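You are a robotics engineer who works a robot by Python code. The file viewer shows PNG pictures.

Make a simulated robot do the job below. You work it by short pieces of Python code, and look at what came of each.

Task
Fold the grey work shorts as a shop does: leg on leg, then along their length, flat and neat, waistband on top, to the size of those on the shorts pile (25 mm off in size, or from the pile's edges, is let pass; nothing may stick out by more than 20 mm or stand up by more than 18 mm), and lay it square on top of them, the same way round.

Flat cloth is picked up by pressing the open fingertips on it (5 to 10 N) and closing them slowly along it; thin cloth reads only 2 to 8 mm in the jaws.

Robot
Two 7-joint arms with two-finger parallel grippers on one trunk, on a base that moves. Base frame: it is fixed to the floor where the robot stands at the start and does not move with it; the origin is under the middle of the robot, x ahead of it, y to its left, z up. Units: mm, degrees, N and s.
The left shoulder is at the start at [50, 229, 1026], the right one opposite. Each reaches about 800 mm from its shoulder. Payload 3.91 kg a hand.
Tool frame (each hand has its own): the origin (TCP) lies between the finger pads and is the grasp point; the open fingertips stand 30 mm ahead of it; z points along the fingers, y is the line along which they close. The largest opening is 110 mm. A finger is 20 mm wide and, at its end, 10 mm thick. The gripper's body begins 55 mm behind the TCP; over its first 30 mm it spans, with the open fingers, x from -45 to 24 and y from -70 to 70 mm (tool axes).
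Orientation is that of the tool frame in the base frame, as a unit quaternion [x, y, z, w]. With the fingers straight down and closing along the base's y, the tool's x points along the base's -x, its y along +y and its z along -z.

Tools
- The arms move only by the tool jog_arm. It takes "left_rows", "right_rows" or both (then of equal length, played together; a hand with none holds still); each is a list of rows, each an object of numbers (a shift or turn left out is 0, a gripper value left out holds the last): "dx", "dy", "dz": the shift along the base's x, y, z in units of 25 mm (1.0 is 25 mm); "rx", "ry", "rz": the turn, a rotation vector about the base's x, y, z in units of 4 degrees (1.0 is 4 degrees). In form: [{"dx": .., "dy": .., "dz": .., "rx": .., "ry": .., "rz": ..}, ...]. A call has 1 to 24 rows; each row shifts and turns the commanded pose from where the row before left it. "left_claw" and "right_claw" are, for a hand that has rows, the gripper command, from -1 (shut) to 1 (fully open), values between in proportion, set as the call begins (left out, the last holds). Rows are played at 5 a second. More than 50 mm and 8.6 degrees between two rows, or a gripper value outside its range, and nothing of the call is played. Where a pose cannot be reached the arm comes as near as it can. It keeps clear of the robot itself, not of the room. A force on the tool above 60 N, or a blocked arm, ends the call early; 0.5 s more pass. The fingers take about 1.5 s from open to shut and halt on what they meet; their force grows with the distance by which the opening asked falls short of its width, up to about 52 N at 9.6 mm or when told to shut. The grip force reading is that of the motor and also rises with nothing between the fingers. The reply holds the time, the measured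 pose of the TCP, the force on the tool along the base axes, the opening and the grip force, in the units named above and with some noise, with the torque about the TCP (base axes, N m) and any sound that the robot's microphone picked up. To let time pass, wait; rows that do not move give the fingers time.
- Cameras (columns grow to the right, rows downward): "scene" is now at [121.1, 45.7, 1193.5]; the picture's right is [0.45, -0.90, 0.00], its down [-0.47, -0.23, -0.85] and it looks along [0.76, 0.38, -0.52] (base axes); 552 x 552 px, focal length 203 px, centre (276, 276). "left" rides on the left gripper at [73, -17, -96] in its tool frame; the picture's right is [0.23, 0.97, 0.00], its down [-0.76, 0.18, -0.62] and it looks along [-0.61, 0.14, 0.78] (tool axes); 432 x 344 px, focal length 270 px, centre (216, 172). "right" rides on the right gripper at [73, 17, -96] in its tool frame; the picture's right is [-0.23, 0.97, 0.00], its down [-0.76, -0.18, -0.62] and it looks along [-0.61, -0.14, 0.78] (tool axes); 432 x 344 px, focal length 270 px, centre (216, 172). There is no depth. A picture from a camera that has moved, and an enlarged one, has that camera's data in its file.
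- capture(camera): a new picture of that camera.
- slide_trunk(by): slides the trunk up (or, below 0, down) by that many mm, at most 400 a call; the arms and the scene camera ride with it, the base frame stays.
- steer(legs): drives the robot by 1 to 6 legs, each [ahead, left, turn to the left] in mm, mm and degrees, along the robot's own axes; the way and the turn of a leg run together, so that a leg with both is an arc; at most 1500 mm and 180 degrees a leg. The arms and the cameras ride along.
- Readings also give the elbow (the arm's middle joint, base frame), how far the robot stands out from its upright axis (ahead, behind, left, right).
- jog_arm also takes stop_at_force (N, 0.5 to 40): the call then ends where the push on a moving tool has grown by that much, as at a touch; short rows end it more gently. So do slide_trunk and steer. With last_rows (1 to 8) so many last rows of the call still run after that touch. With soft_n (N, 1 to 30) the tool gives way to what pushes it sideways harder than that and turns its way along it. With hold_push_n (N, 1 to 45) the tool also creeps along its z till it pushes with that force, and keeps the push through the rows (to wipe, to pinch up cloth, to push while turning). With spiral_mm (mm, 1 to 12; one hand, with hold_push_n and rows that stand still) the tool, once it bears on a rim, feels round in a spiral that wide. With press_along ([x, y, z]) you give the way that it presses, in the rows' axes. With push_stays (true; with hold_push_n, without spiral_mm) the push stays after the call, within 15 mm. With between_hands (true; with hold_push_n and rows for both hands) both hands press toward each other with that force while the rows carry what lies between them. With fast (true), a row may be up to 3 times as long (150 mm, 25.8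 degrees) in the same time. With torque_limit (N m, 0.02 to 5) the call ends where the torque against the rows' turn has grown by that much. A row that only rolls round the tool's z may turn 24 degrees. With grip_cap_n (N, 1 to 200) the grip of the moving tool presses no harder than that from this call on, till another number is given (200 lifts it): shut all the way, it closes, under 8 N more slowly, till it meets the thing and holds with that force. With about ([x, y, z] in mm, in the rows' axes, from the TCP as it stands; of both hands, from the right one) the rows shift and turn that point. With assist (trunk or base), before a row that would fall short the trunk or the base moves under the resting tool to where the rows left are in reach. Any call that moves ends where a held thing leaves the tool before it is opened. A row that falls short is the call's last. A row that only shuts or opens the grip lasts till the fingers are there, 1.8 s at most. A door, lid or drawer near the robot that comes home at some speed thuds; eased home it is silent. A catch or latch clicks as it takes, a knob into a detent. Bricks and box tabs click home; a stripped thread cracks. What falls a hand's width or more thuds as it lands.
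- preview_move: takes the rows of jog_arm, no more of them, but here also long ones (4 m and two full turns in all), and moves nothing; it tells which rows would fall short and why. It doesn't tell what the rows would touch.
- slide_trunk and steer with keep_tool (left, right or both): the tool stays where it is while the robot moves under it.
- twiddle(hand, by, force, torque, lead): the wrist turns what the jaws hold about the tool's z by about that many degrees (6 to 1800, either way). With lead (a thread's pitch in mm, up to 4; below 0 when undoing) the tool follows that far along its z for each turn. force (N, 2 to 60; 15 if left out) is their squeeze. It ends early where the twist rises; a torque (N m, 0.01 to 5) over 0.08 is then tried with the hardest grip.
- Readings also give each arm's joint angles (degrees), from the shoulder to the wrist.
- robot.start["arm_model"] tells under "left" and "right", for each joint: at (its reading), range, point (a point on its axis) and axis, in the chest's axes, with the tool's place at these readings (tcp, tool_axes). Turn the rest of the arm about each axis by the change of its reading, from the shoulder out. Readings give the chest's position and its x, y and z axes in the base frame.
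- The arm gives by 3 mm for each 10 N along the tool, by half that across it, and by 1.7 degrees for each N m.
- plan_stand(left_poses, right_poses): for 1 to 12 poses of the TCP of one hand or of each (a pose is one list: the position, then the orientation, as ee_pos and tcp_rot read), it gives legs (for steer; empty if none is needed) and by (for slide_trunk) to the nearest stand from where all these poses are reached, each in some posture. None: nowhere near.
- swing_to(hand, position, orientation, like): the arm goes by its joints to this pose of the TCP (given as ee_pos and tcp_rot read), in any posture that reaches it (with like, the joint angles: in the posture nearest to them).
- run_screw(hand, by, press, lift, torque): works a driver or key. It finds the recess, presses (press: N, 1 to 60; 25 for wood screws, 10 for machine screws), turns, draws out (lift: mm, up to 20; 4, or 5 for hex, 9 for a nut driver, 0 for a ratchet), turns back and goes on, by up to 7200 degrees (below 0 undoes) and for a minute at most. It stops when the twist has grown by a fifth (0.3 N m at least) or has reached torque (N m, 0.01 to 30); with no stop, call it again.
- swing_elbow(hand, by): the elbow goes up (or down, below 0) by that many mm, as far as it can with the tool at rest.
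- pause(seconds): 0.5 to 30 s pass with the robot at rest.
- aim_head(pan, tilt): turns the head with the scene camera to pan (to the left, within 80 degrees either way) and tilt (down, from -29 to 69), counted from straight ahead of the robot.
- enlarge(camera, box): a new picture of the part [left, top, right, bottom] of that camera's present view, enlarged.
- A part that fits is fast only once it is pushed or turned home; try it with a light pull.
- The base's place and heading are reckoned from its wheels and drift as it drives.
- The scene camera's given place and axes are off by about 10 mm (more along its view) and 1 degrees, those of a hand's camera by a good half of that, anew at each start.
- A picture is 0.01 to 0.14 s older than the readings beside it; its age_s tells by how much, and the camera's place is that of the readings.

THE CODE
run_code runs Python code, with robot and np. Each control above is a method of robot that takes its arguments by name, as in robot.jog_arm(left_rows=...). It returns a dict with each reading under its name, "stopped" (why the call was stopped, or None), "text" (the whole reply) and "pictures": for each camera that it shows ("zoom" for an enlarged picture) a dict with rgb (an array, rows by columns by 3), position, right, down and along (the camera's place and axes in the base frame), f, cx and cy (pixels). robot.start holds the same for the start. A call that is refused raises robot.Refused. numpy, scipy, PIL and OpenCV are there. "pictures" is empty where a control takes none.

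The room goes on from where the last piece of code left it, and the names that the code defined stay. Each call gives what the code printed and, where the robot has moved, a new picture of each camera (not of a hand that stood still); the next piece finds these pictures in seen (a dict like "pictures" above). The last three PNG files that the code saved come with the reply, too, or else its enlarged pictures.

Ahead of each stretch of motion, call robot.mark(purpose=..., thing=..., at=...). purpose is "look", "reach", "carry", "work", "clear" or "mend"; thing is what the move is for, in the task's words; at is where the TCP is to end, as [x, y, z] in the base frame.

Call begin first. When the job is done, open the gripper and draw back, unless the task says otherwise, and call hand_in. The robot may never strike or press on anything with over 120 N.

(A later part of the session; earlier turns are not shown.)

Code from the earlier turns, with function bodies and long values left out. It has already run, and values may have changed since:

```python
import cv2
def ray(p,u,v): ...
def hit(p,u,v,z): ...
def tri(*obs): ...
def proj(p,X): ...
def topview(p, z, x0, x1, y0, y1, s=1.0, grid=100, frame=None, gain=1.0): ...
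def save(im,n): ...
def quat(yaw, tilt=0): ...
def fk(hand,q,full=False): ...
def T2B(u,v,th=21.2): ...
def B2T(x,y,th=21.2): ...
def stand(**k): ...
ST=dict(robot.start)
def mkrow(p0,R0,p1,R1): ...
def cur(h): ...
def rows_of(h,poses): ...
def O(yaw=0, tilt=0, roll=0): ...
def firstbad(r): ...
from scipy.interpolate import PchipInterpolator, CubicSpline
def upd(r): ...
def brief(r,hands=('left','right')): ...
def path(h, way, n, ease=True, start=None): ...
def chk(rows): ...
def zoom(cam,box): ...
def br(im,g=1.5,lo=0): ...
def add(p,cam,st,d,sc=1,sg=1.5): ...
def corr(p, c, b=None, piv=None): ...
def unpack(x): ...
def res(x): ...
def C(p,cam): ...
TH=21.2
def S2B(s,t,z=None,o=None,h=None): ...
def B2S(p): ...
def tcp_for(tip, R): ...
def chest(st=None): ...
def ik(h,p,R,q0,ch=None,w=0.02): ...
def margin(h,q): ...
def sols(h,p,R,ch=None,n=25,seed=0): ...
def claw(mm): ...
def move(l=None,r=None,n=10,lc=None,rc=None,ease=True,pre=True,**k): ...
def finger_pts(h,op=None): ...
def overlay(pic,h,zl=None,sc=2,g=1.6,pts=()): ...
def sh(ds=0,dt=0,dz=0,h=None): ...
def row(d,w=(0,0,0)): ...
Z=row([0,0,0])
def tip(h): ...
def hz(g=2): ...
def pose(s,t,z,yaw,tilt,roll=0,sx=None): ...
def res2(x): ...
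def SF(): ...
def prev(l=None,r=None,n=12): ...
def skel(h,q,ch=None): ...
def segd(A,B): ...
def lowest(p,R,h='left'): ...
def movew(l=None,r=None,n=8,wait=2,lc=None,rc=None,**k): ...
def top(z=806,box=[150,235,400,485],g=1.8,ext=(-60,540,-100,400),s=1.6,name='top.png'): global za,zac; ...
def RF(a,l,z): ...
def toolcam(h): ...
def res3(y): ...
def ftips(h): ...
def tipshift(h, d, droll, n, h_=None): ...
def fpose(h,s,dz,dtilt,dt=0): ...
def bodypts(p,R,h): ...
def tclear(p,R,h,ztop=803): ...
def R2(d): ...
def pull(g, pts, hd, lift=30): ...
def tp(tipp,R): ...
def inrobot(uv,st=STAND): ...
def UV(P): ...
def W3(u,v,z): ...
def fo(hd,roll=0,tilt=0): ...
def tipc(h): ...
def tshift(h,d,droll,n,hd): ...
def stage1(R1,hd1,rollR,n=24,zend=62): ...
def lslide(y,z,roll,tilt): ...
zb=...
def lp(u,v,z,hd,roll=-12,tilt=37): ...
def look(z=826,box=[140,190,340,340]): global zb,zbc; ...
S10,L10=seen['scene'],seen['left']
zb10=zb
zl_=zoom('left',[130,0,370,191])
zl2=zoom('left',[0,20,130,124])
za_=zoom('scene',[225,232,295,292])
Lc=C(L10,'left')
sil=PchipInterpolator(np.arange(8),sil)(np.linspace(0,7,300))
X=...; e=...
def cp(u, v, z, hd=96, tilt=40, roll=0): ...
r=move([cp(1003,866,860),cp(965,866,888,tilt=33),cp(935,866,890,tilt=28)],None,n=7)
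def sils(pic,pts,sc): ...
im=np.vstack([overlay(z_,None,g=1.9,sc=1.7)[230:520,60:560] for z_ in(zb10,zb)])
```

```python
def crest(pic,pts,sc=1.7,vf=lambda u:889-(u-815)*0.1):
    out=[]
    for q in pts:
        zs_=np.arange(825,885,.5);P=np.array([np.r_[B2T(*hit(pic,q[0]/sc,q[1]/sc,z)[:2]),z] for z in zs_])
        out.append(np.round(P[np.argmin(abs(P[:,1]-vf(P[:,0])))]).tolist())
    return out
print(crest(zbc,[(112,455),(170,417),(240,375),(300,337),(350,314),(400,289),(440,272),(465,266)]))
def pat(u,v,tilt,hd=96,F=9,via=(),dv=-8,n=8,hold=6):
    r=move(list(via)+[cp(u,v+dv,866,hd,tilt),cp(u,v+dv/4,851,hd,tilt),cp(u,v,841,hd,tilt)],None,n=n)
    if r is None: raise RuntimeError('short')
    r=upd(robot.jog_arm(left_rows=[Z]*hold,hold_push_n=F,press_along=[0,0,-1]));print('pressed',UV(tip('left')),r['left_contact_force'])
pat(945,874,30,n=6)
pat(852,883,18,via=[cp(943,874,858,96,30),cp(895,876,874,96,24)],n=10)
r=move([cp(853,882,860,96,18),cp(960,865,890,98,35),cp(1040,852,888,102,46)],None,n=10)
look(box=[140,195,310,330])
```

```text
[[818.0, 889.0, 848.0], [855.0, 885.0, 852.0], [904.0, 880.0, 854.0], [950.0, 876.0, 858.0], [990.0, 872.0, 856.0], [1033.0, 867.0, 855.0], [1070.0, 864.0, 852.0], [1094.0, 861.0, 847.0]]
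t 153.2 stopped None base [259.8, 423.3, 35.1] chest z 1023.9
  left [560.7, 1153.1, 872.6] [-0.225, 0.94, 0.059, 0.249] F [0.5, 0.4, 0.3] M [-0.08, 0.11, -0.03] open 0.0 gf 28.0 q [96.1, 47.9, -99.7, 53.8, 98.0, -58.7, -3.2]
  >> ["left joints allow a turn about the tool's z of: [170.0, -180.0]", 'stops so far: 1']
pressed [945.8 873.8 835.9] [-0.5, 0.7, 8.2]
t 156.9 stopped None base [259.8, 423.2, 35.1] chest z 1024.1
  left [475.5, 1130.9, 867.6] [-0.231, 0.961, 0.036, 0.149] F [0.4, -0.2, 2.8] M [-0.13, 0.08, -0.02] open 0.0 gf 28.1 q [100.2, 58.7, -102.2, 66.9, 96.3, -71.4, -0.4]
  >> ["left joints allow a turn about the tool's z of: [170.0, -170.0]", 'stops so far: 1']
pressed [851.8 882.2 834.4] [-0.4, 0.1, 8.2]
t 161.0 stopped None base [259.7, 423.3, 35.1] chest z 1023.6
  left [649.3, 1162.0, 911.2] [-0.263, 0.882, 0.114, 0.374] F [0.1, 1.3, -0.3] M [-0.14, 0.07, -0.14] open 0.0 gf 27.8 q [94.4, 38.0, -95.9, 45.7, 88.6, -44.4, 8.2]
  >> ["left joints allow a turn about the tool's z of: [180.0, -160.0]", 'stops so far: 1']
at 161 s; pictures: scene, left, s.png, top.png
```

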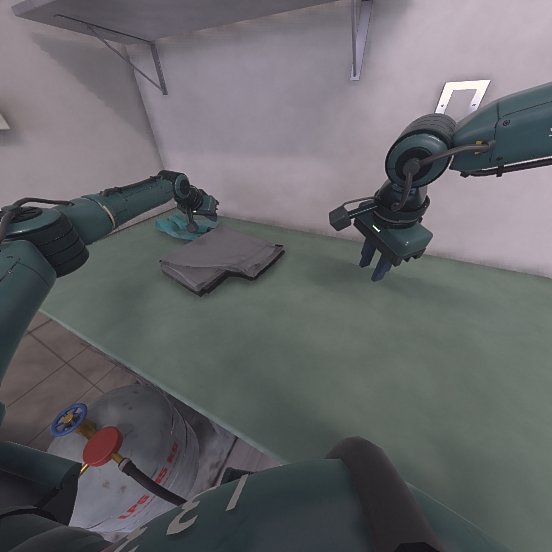

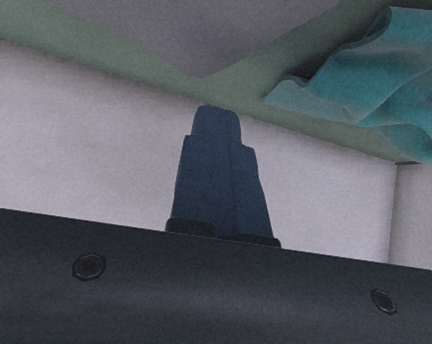

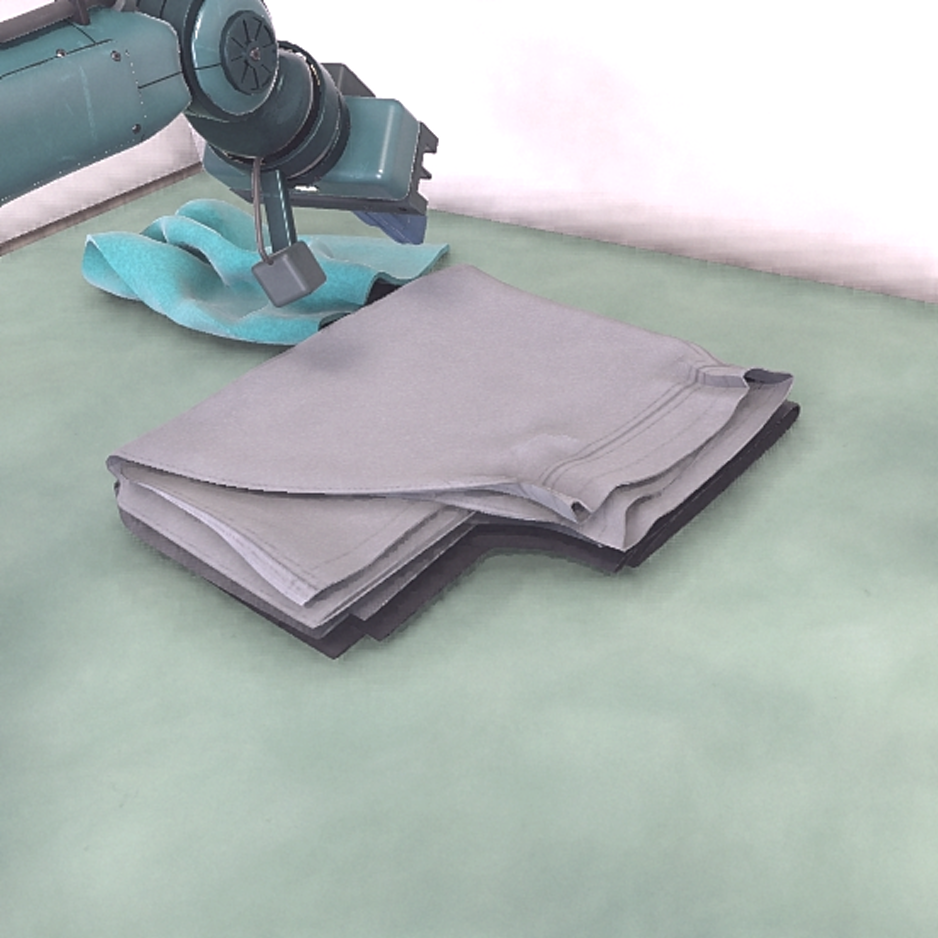

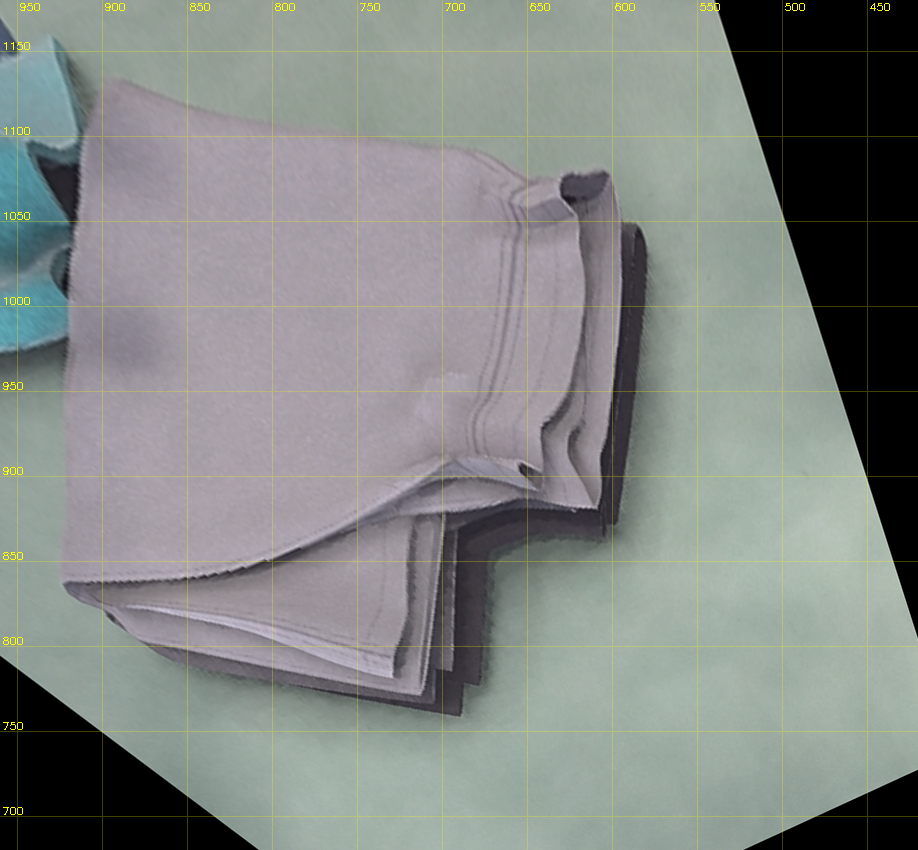

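```python
look()
z2=zoom('scene',[225,232,295,292]); 
from PIL import Image
Image.fromarray(z2['rgb']).save('wb.png')
p=robot.capture(camera='left')['pictures']['left']; Image.fromarray(p['rgb']).resize((864,688)).save('l.png')
print(UV(tip('left')), UV(tipc('left')))
```

```text
[1039.9  851.8  883.2] [1046.7  853.2  890.4]
at 161 s; pictures: top.png, wb.png, l.png
```

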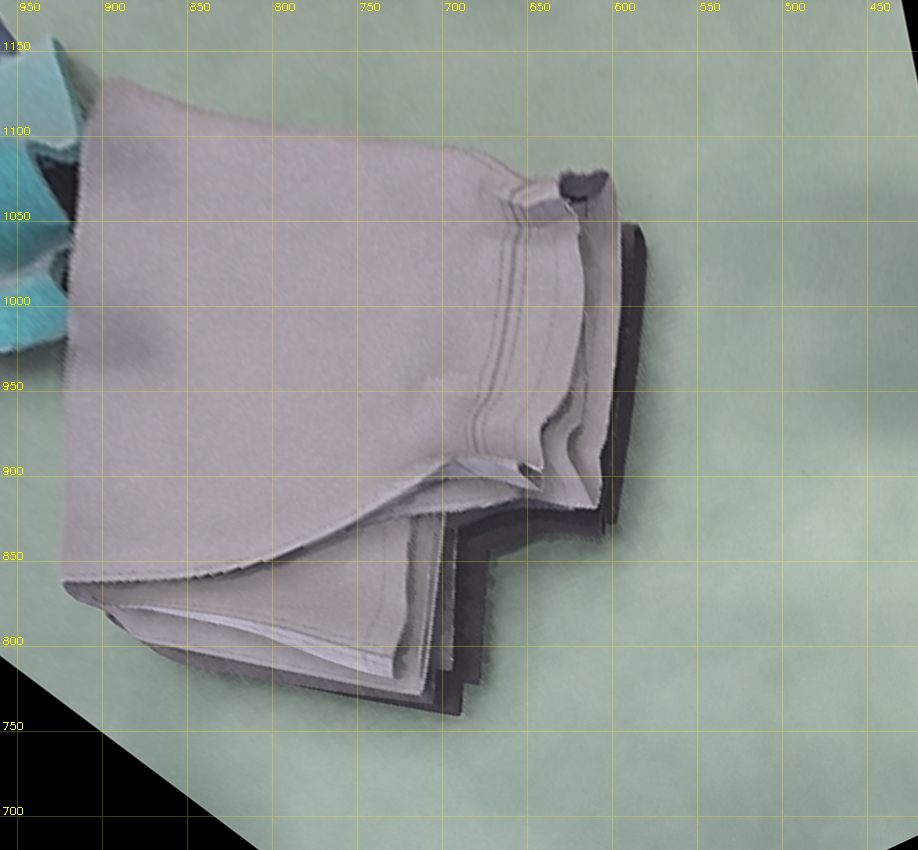

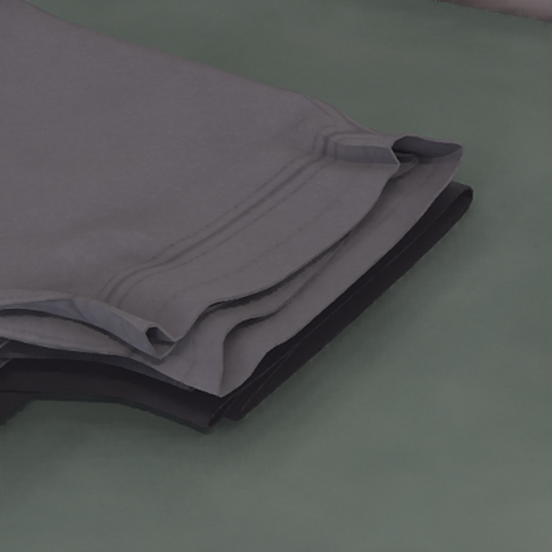

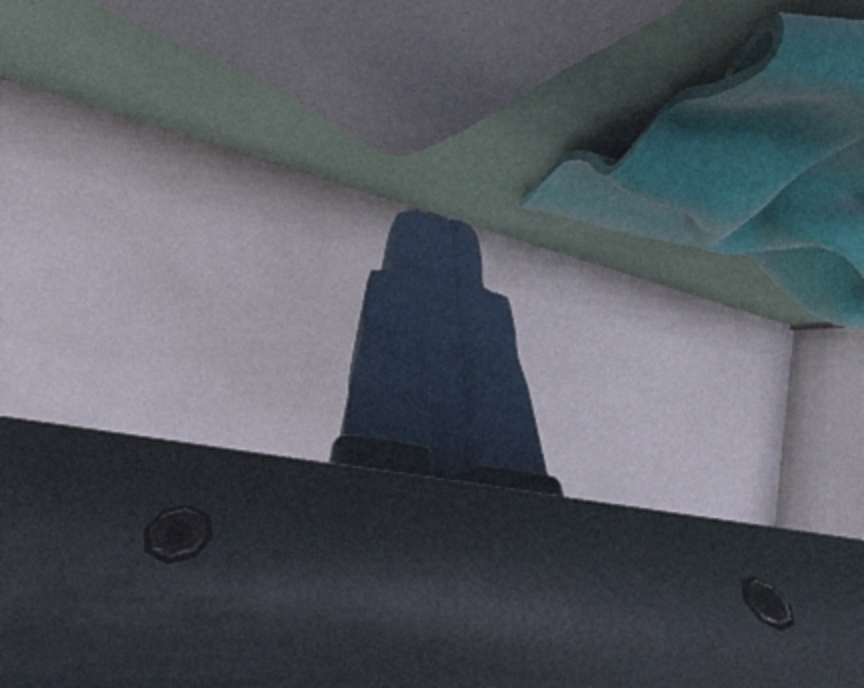

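View s.png

```text
The path s.png is not an absolute path, it should start with `/`. Maybe you meant /s.png?
```

```python
look(826,[140,195,310,330])
save(overlay(zb,None,g=1.9,sc=1.7),'s2.png')
print(ST.keys())
print(zbc['position'],UV(zbc['position']))
```

```text
dict_keys(['stopped', 'text', 'time', 'left_ee_pos', 'left_tcp_rot', 'left_contact_force', 'left_moment', 'left_opening', 'left_grasp_force', 'left_joint angles', 'left_elbow', 'right_ee_pos', 'right_tcp_rot', 'right_contact_force', 'right_moment', 'right_opening', 'right_grasp_force', 'right_joint angles', 'right_elbow', 'trunk travel left (down, up)', 'robot x, y, heading', 'stands out', 'chest position', 'chest axes', 'head pan, tilt', 'pictures', 'arm_model', "right joints allow a turn about the tool's z of", "left joints allow a turn about the tool's z of", 'left_mean force', 'right_mean force', 'stops so far', 'stopped in leg 1'])
[ 345.06  518.47 1176.79] [ 509.2  358.6 1176.8]
at 161 s; pictures: s.png, top.png, s2.png
```

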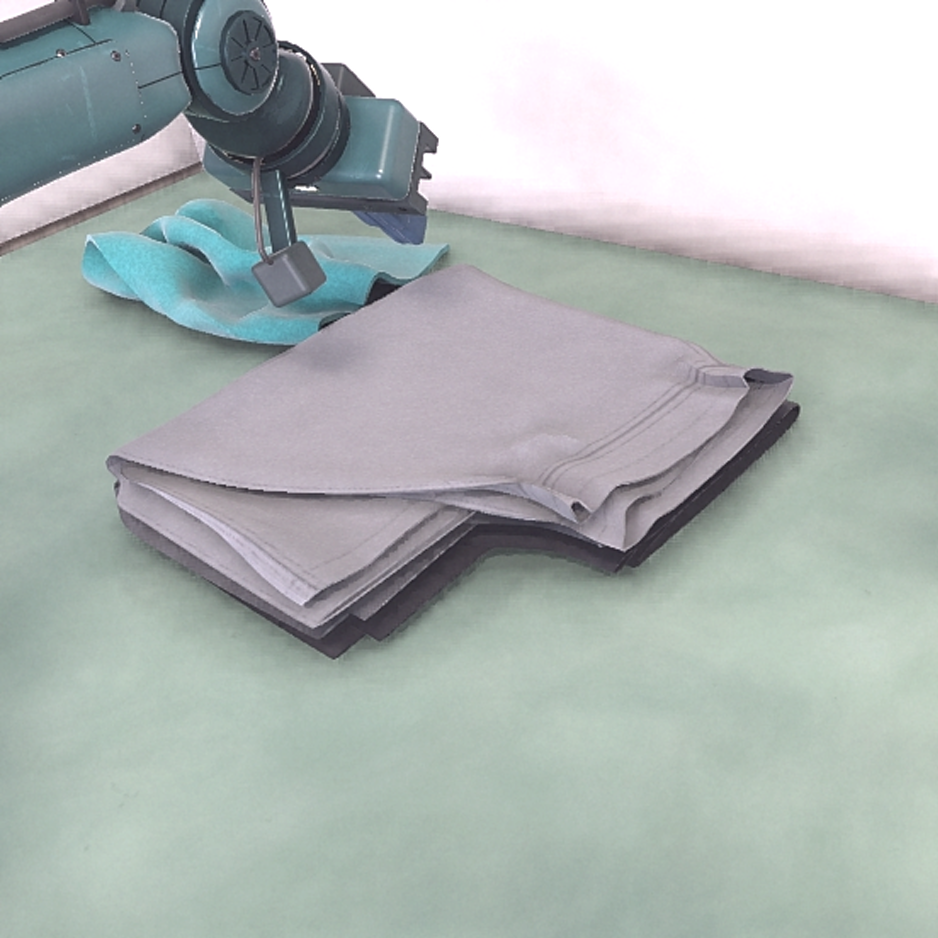

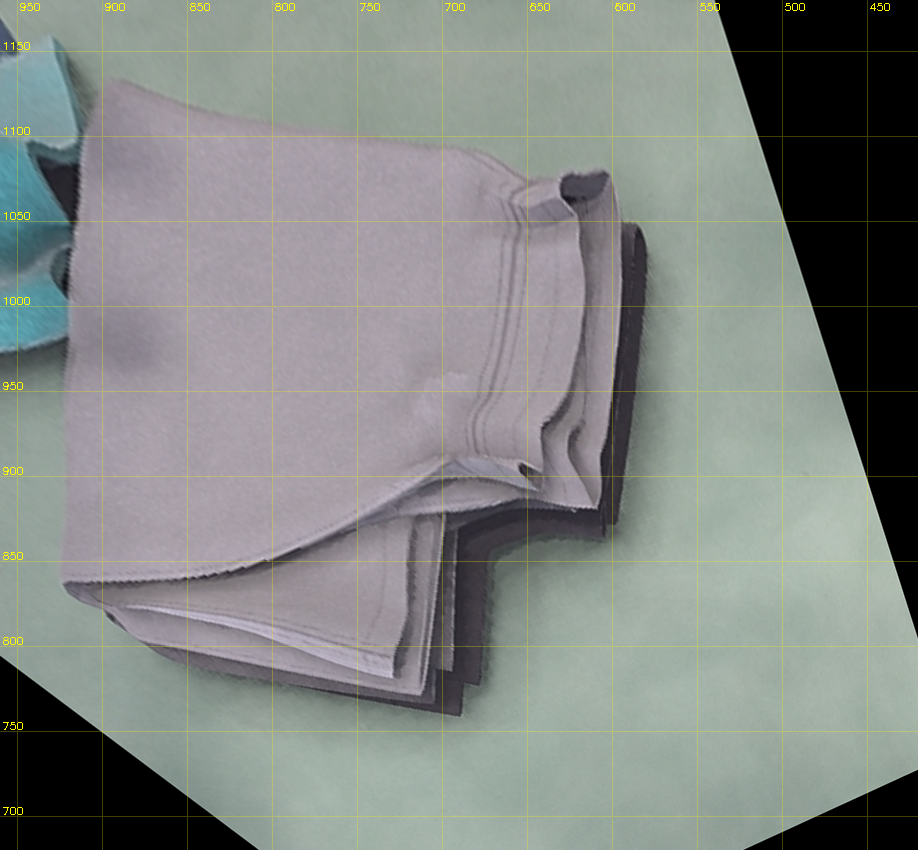

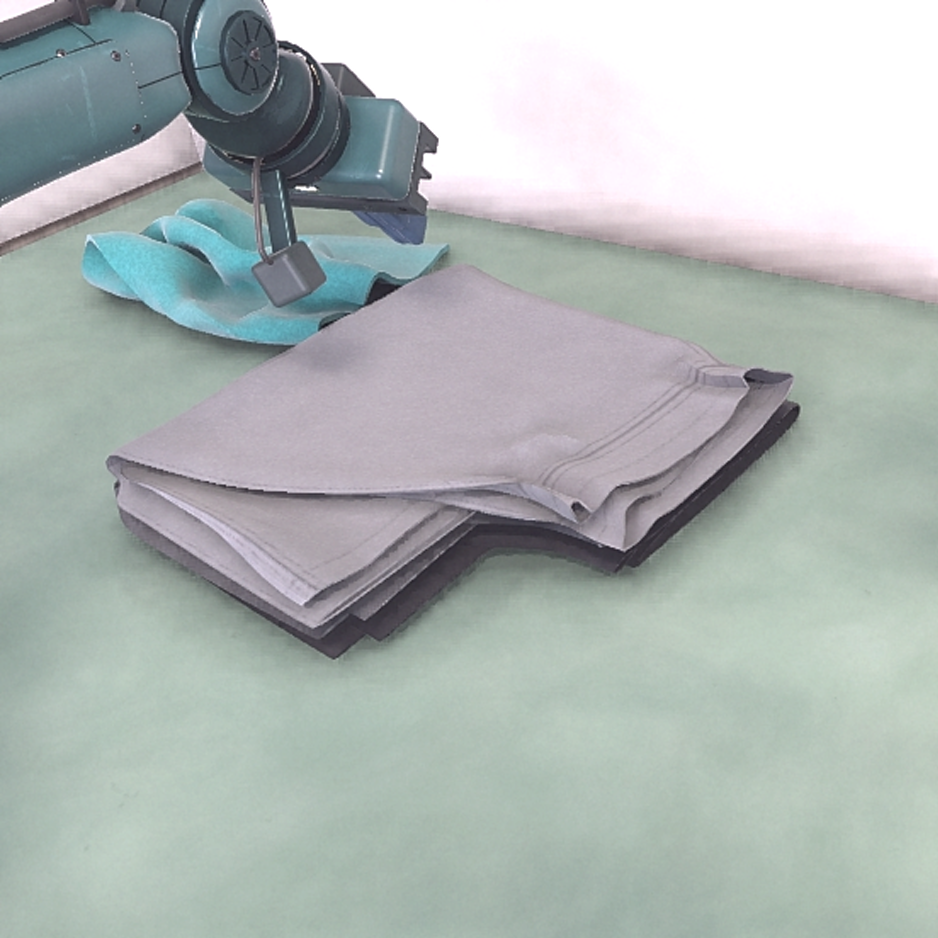

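```python
pl=C(p,'left')
P=tri([(zbc,470/1.7,266/1.7),(pl,200,77.5)]) if False else None
for z in (835,845,855,865):
    a=hit(zbc,470/1.7,266/1.7,z);b=hit(pl,200,77.5,z);print(z,np.round(B2T(*a[:2])),np.round(B2T(*b[:2])))
```

```text
835 [1116.  875.] [1118.  860.]
845 [1098.  860.] [1097.  855.]
855 [1080.  845.] [1076.  850.]
865 [1063.  830.] [1055.  844.]
at 161 s; pictures: none, as the robot has not moved
```

```python
t=cp(1064,852,838,102,48)
print(prev([cp(1058,848,866,102,48),cp(1064,852,835,102,48)],None,6))
```

```text
every row is in reach
at 161 s; pictures: scene
```

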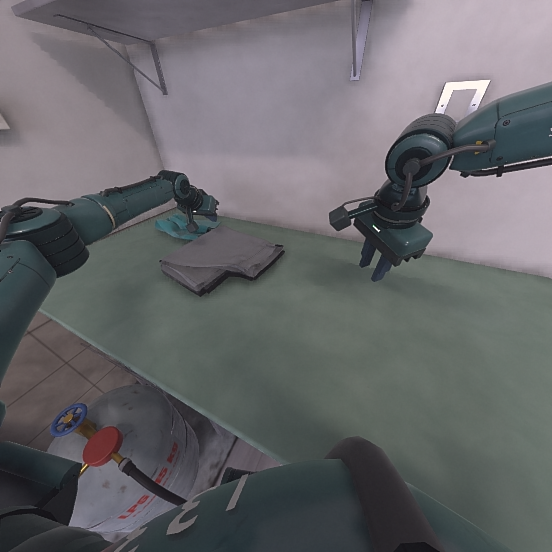

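```python
print(prev([cp(1058,848,866,102,46),cp(1062,852,835,102,46)],None,6))
robot.mark(purpose='work',thing='fold edge of the grey work shorts (press flat)',at=cp(1062,852,837,102,46)[0].round().tolist())
pat(1062,852,46,hd=102,n=6,dv=-4)
look(826,[140,195,310,330])
```

```text
every row is in reach
t 162.5 stopped None base [259.8, 423.3, 35.1] chest z 1023.6
  left [669.3, 1170.3, 868.9] [-0.262, 0.882, 0.113, 0.374] F [0.0, 0.9, 0.7] M [-0.15, 0.05, -0.14] open 0.0 gf 27.8 q [88.3, 30.5, -92.1, 32.4, 91.5, -41.2, 0.0]
  >> ["left joints allow a turn about the tool's z of: [170.0, -170.0]", 'stops so far: 1']
pressed [1062.2  852.2  835.4] [-0.2, -0.3, 8.4]
at 164 s; pictures: scene, left, s.png, top.png
```

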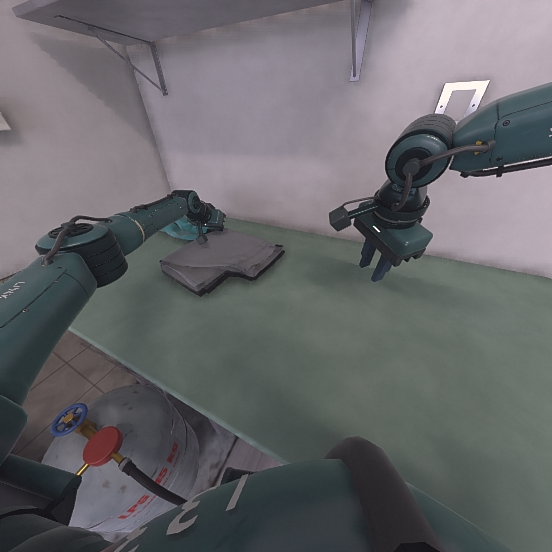

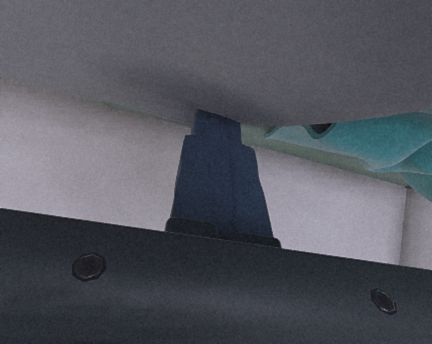

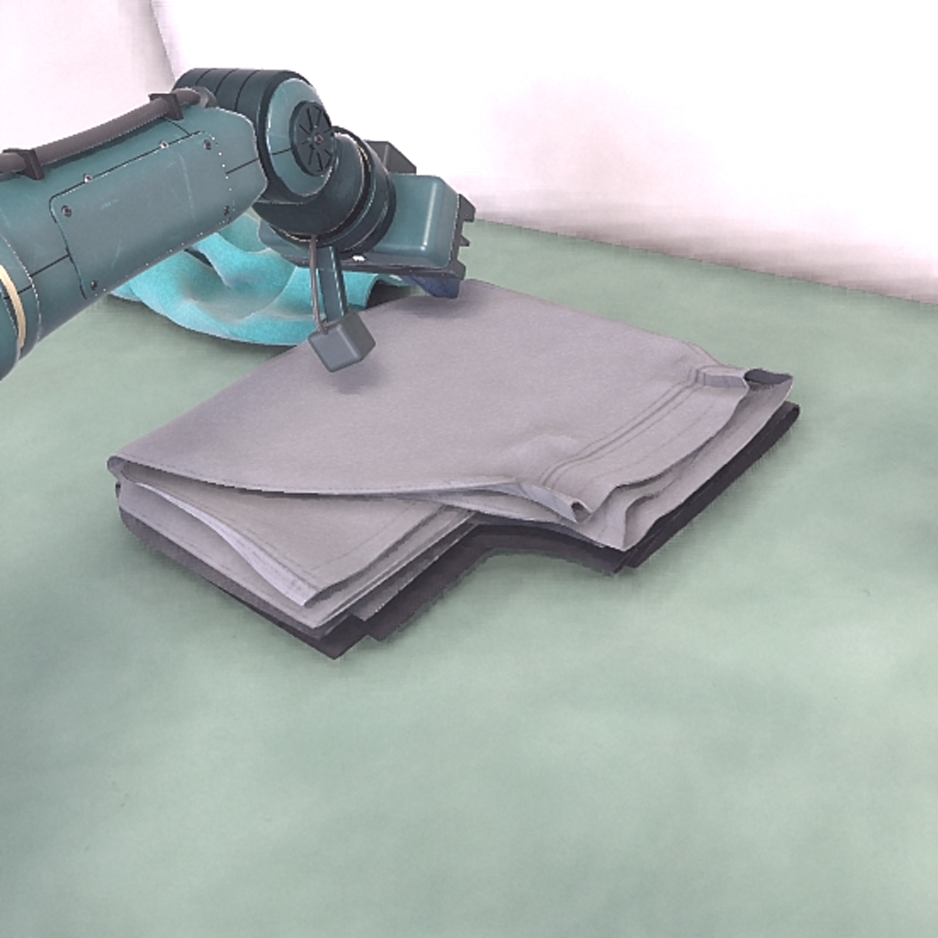

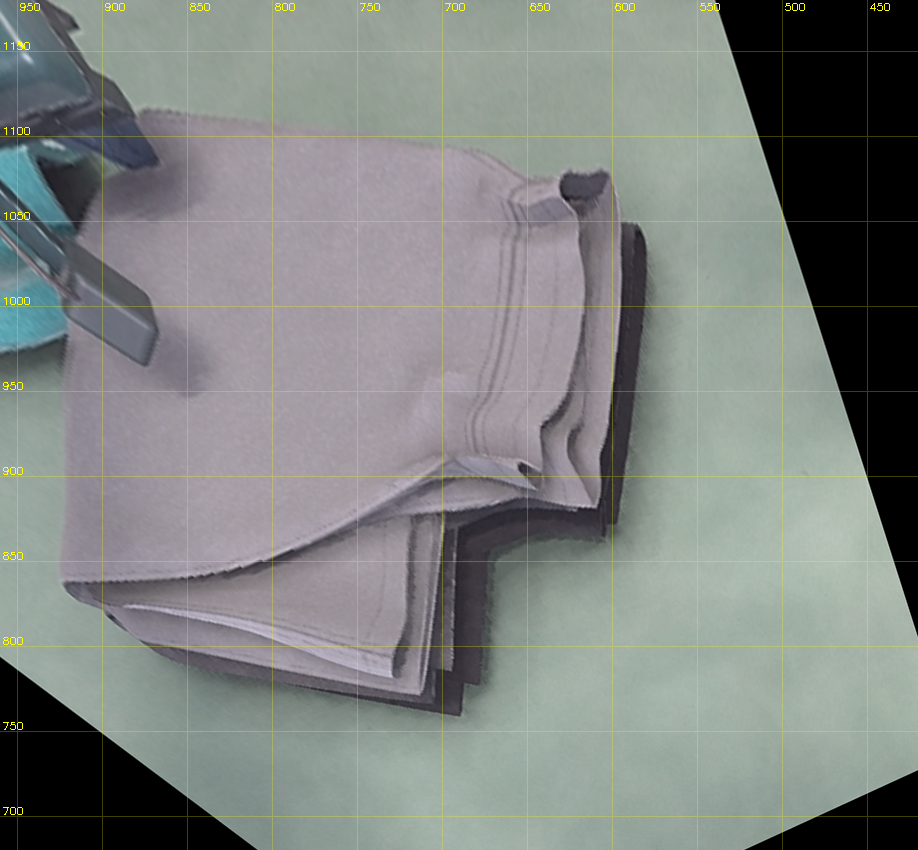

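```python
robot.mark(purpose='reach',thing='waistband of the grey work shorts (far end)',at=cp(1020,640,885,92,24)[0].round().tolist())
r=move([cp(1060,851,862,102,46),cp(1045,800,895,100,40),cp(1020,640,885,92,24)],None,n=12)
look(826,[140,195,310,330])
p=robot.capture(camera='left')['pictures']['left']; pl=C(p,'left');save(overlay(p,None,g=1.6,sc=2.2),'l.png')
z2=zoom('scene',[225,232,295,292]); z2c=C(z2,'scene'); save(overlay(z2,None,g=1.9,sc=1.7),'wb.png')
save(overlay(zb,None,g=1.9,sc=1.7),'s2.png')
```

```text
t 166.9 stopped None base [259.7, 423.3, 35.1] chest z 1022.9
  left [715.8, 964.7, 910.6] [-0.197, 0.959, 0.04, 0.2] F [0.4, 0.5, 0.0] M [-0.09, 0.09, -0.02] open 0.0 gf 27.3 q [99.4, 22.6, -97.1, 53.0, 91.5, -70.1, 19.5]
  >> ["left joints allow a turn about the tool's z of: [190.0, -150.0]", 'stops so far: 1']
at 167 s; pictures: scene, left, l.png, wb.png, s2.png
```

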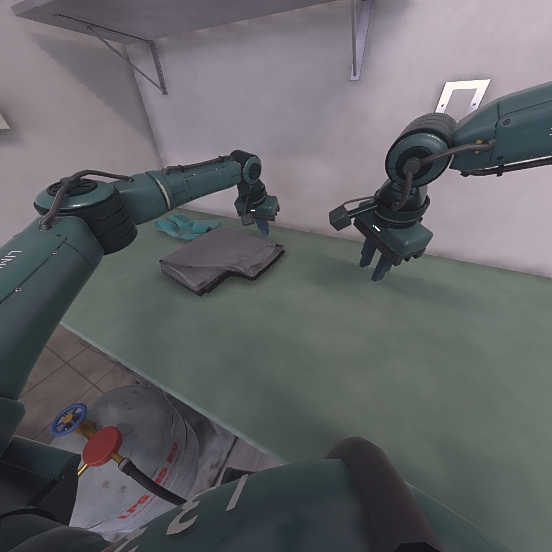

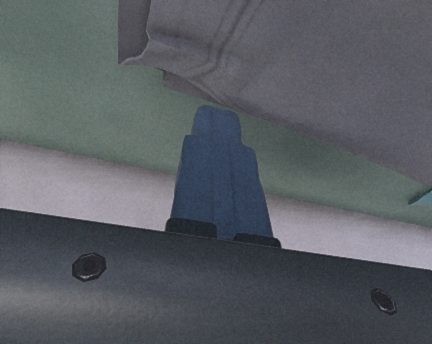

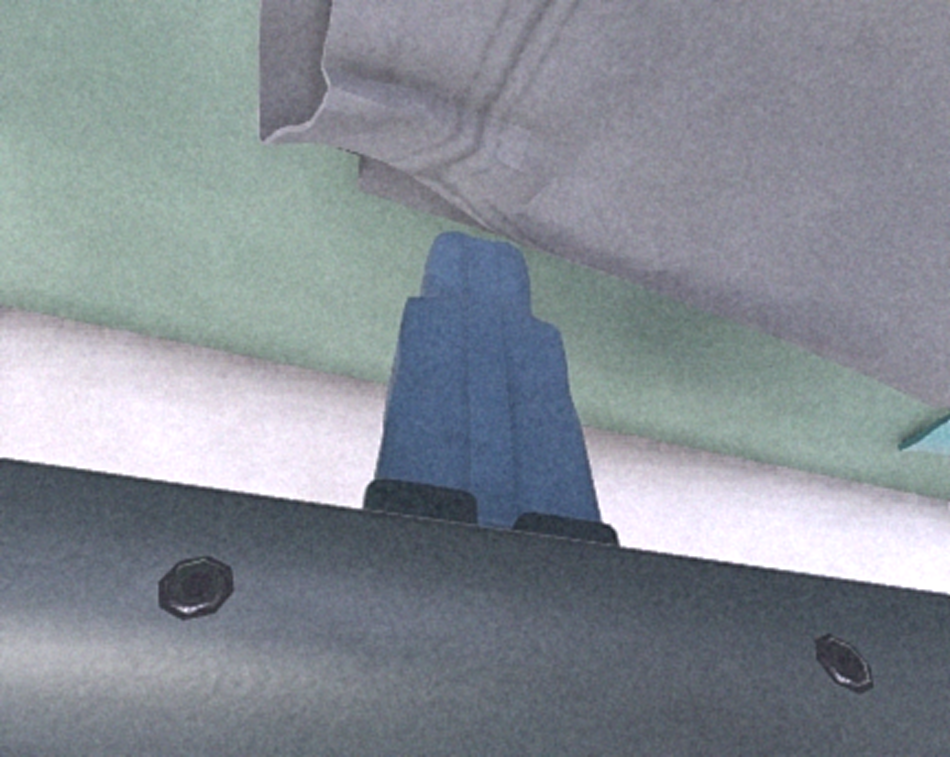

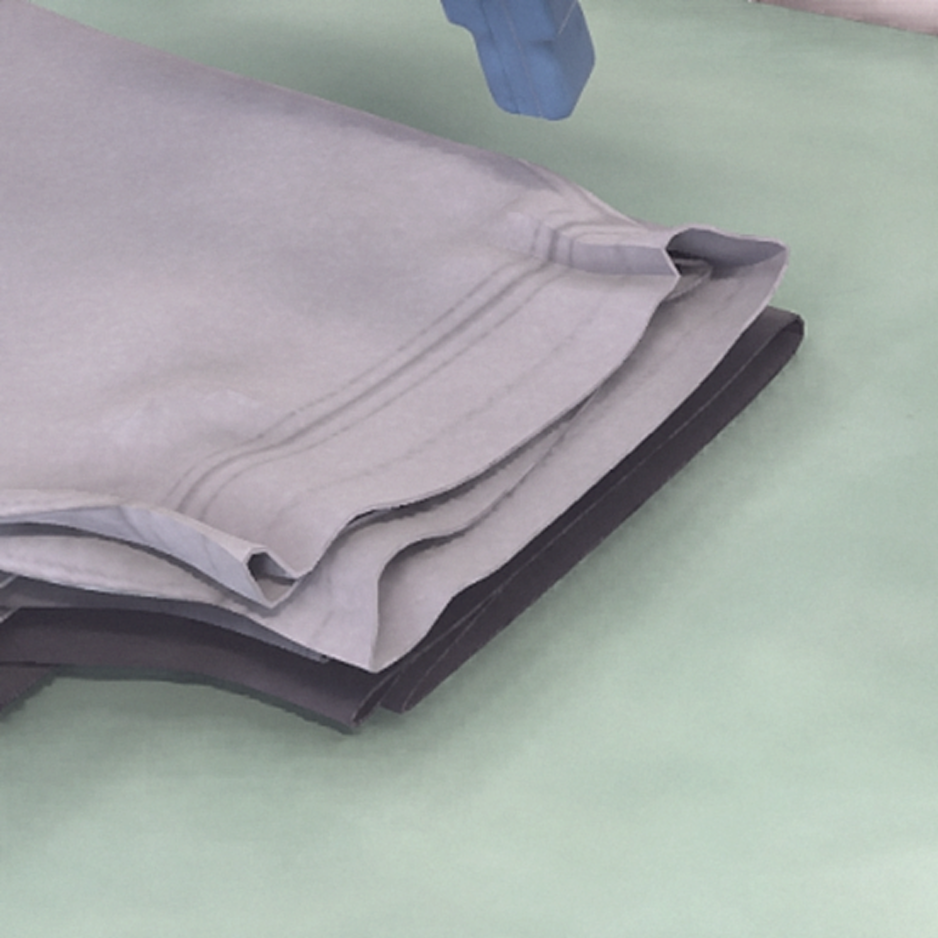

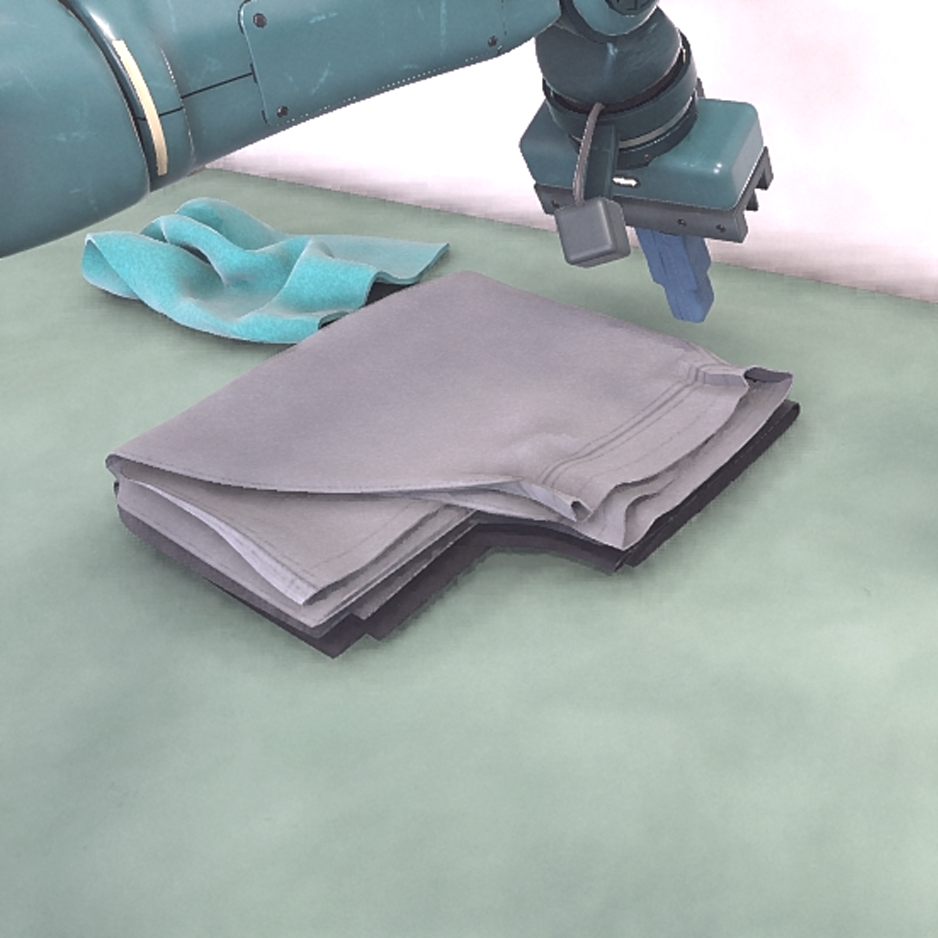

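```python
for a,b in [((787,247),(265,140)),((668,243),(329,92)),((678,277),(322,62)),((690,229),(315,118)),((545,228),(480,110)),((550,262),(478,78))]:
    X,e=tri((z2c,a[0]/1.7,a[1]/1.7),(pl,b[0]/2.2,b[1]/2.2));print(a,UV(X),e)
X,e=tri((zbc,468/1.7,271/1.7),(pl,945/2.2,405/2.2));print(UV(X),e)
print(UV(pl['position']))
zl=zoom('left',[100,0,250,120]);zlc=C(zl,'left');save(overlay(zl,None,g=1.6,sc=2.0),'l.png')
z3=zoom('scene',[258,236,292,270]); z3c=C(z3,'scene'); save(overlay(z3,None,g=1.9,sc=1.7),'wb.png')
```

```text
(787, 247) [1038.5  585.6  849.2] [1.2, 1.2]
(668, 243) [1008.7  603.   862. ] [1.1, 1.1]
(678, 277) [1008.   600.1  854.2] [0.8, 0.8]
(690, 229) [1015.5  600.5  862.7] [1.1, 1.1]
(545, 228) [1003.   632.9  862.1] [1.6, 1.6]
(550, 262) [1001.9  631.4  854. ] [1.6, 1.6]
[1086.6  852.8  845.5] [1.2, 1.2]
[922.1 621.7 966.9]
at 167 s; pictures: l.png, wb.png
```

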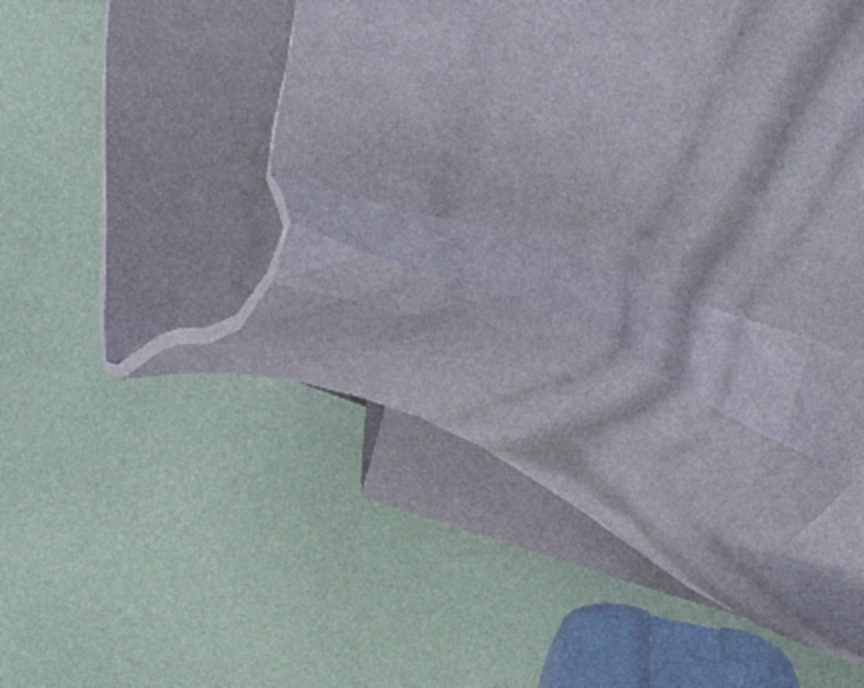

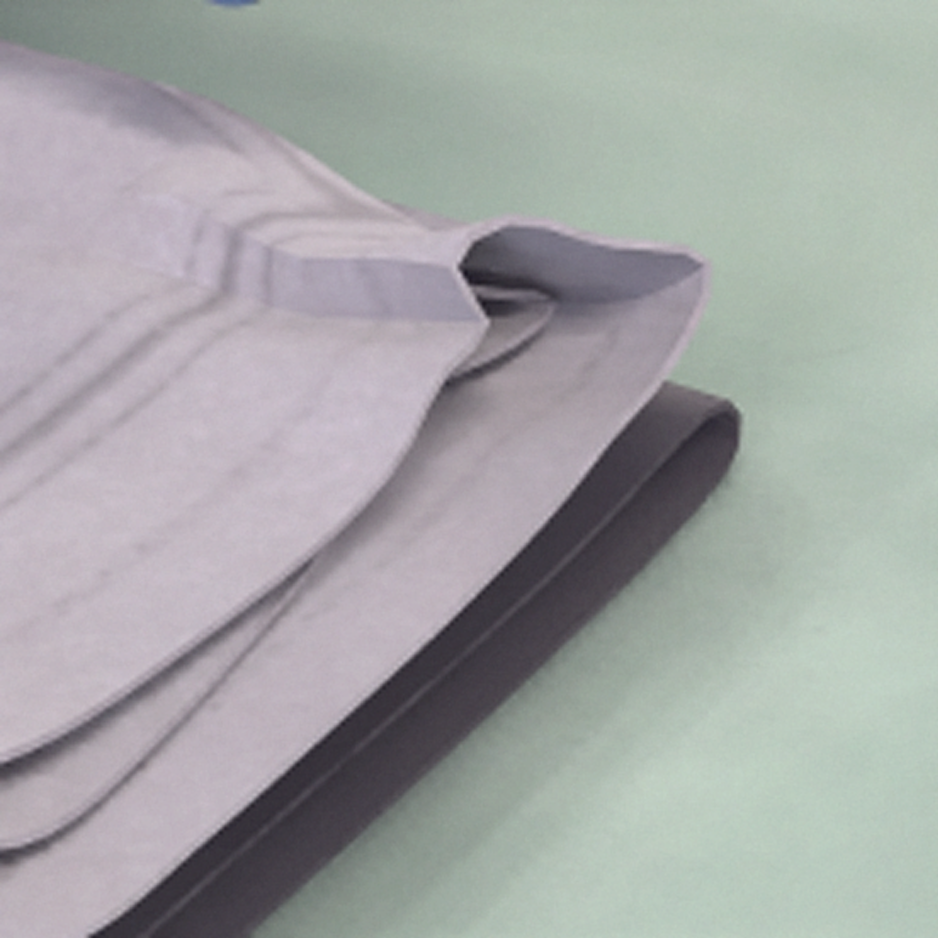

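```python
def edge_tri(pA,qA,pB,qBs):
    # plane through camera A and two pixels of the edge; cut with rays of camera B
    o,d1=ray(pA,*qA[0]);_,d2=ray(pA,*qA[1]);n=np.cross(d1,d2)
    for q in qBs:
        ob,db=ray(pB,*q);t=(o-ob)@n/(db@n);print(np.round(np.array(q)*1.7),UV(ob+t*db))
print('L4');edge_tri(zlc,[(107/2,0),(104/2,365/2)],z2c,np.array([(785,262),(770,300),(740,335),(700,378),(650,428),(600,475),(520,548),(460,595)])/1.7)
print('L1');edge_tri(zlc,[(295/2,0),(270/2,175/2)],z2c,np.array([(678,279),(658,305),(640,340),(590,395)])/1.7)
for z in (800,805,812,820,827): print(z,UV(hit(z2c,803/1.7,325/1.7,z)),UV(hit(z2c,795/1.7,313/1.7,z)),UV(hit(z2c,400/1.7,711/1.7,z)))
print(proj(z2c,tip('left'))*1.7, proj(z2c,tipc('left'))*1.7)
for q in [(362,487),(380,405),(302,383)]:
    print([UV(hit(zlc,q[0]/2,q[1]/2,z)).tolist() for z in (820,830)])
```

```text
L4
[785. 262.] [1036.6  584.5  847.5]
[770. 300.] [1026.4  584.   842.6]
[740. 335.] [1010.6  584.7  841.5]
[700. 378.] [990.7 585.8 840.8]
[650. 428.] [967.2 587.3 840.8]
[600. 475.] [945.3 588.8 841.3]
[520. 548.] [912.6 591.2 842.5]
[460. 595.] [890.4 593.2 844.7]
L1
[678. 279.] [1010.3  600.5  853. ]
[658. 305.] [1000.7  601.1  851. ]
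[640. 340.] [991.5 601.4 846.6]
[590. 395.] [969.1 603.2 844.3]
800 [1084.1  599.5  800. ] [1088.9  603.9  800. ] [899.  616.2 800. ]
805 [1076.5  596.3  805. ] [1081.2  600.6  805. ] [893.8 612.8 805. ]
812 [1065.8  591.8  812. ] [1070.4  596.1  812. ] [886.6 608.  812. ]
820 [1053.6  586.7  820. ] [1058.1  590.9  820. ] [878.3 602.5 820. ]
827 [1042.9  582.2  827. ] [1047.3  586.3  827. ] [871.  597.7 827. ]
[538.28 130.3 ] [554.17  98.34]
[[1075.1, 607.5, 820.0], [1064.7, 608.5, 830.0]]
[[1061.0, 608.5, 820.0], [1051.5, 609.4, 830.0]]
[[1060.8, 599.1, 820.0], [1051.4, 600.7, 830.0]]
at 167 s; pictures: none, as the robot has not moved
```

```python
pr=robot.capture(camera='right')['pictures']['right'];save(overlay(pr,None,g=1.6,sc=2.0),'r.png')
print(UV(pr['position']),B2T(*pr['along'][:2]),pr['along'])
z4=zoom('scene',[228,262,264,290]); z4c=C(z4,'scene'); save(overlay(z4,None,g=2.1,sc=1.7),'wb.png')
```

```text
[ 810.9  390.6 1044.2] [np.float64(0.5145162504541816), np.float64(-0.5201644720841379)] [ 0.67 -0.3  -0.68]
at 167 s; pictures: r.png, wb.png
```

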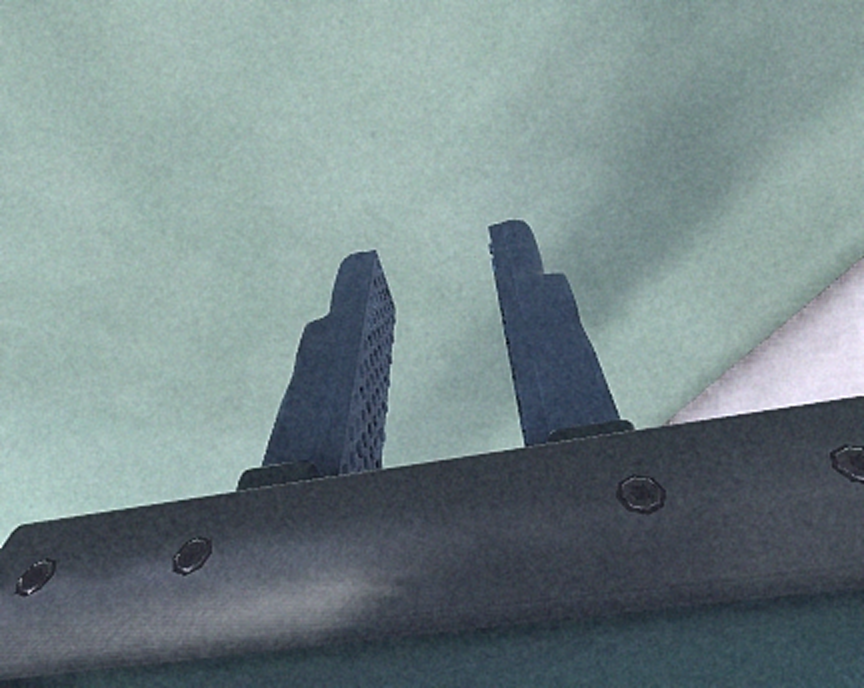

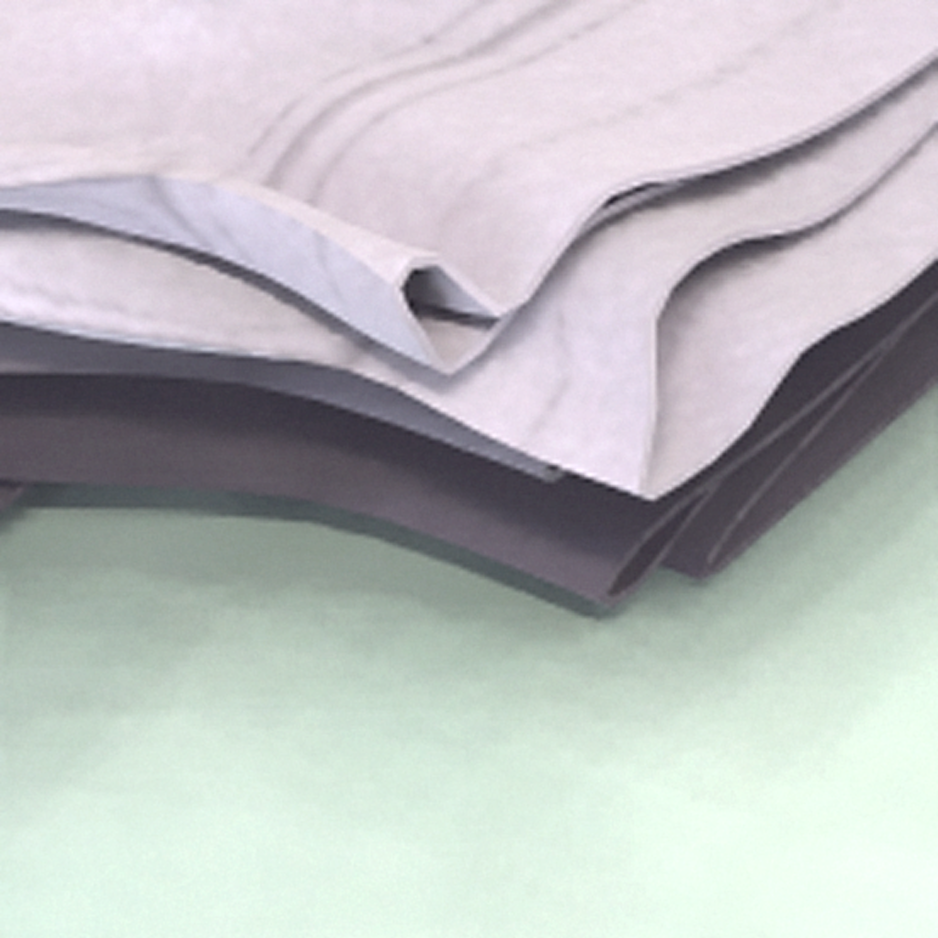

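```python
w=[cp(1007,619,868,88,14),cp(1011,617,854,88,14),cp(1018,617,843,88,14)]
print(prev(w+[cp(1024,617,830,88,14)],None,8))
robot.mark(purpose='work',thing='waistband of the grey work shorts (smooth the far end flat)',at=cp(1021,617,835,88,14)[0].round().tolist())
r=move(w,None,n=7,lc=14)
if r is not None:
    r=upd(robot.jog_arm(left_rows=[row(sh(1,0,0,TH),[0,0,0])]*3+[Z]*6,hold_push_n=8,press_along=[0,0,-1]));print('pressed',UV(tip('left')),r['left_contact_force'],r['left_opening'])
z3=zoom('scene',[250,228,296,274]); z3c=C(z3,'scene'); save(overlay(z3,None,g=1.9,sc=1.7),'wb.png')
zl=zoom('left',[100,0,330,180]);zlc=C(zl,'left');save(overlay(zl,None,g=1.6,sc=2.0),'l.png')
```

```text
every row is in reach
t 168.7 stopped None base [259.8, 423.3, 35.1] chest z 1022.9
  left [728.8, 943.6, 874.8] [-0.164, 0.979, 0.021, 0.12] F [-0.1, 0.1, 0.3] M [-0.05, 0.03, -0.02] open 13.9 gf 0.0 q [95.3, 12.0, -95.8, 36.5, 94.6, -77.5, 8.4]
  >> ["left joints allow a turn about the tool's z of: [180.0, -160.0]", 'stops so far: 1']
pressed [1020.9  616.7  834.3] [-1.1, -0.3, 7.6] 13.9
at 171 s; pictures: scene, left, wb.png, l.png
```

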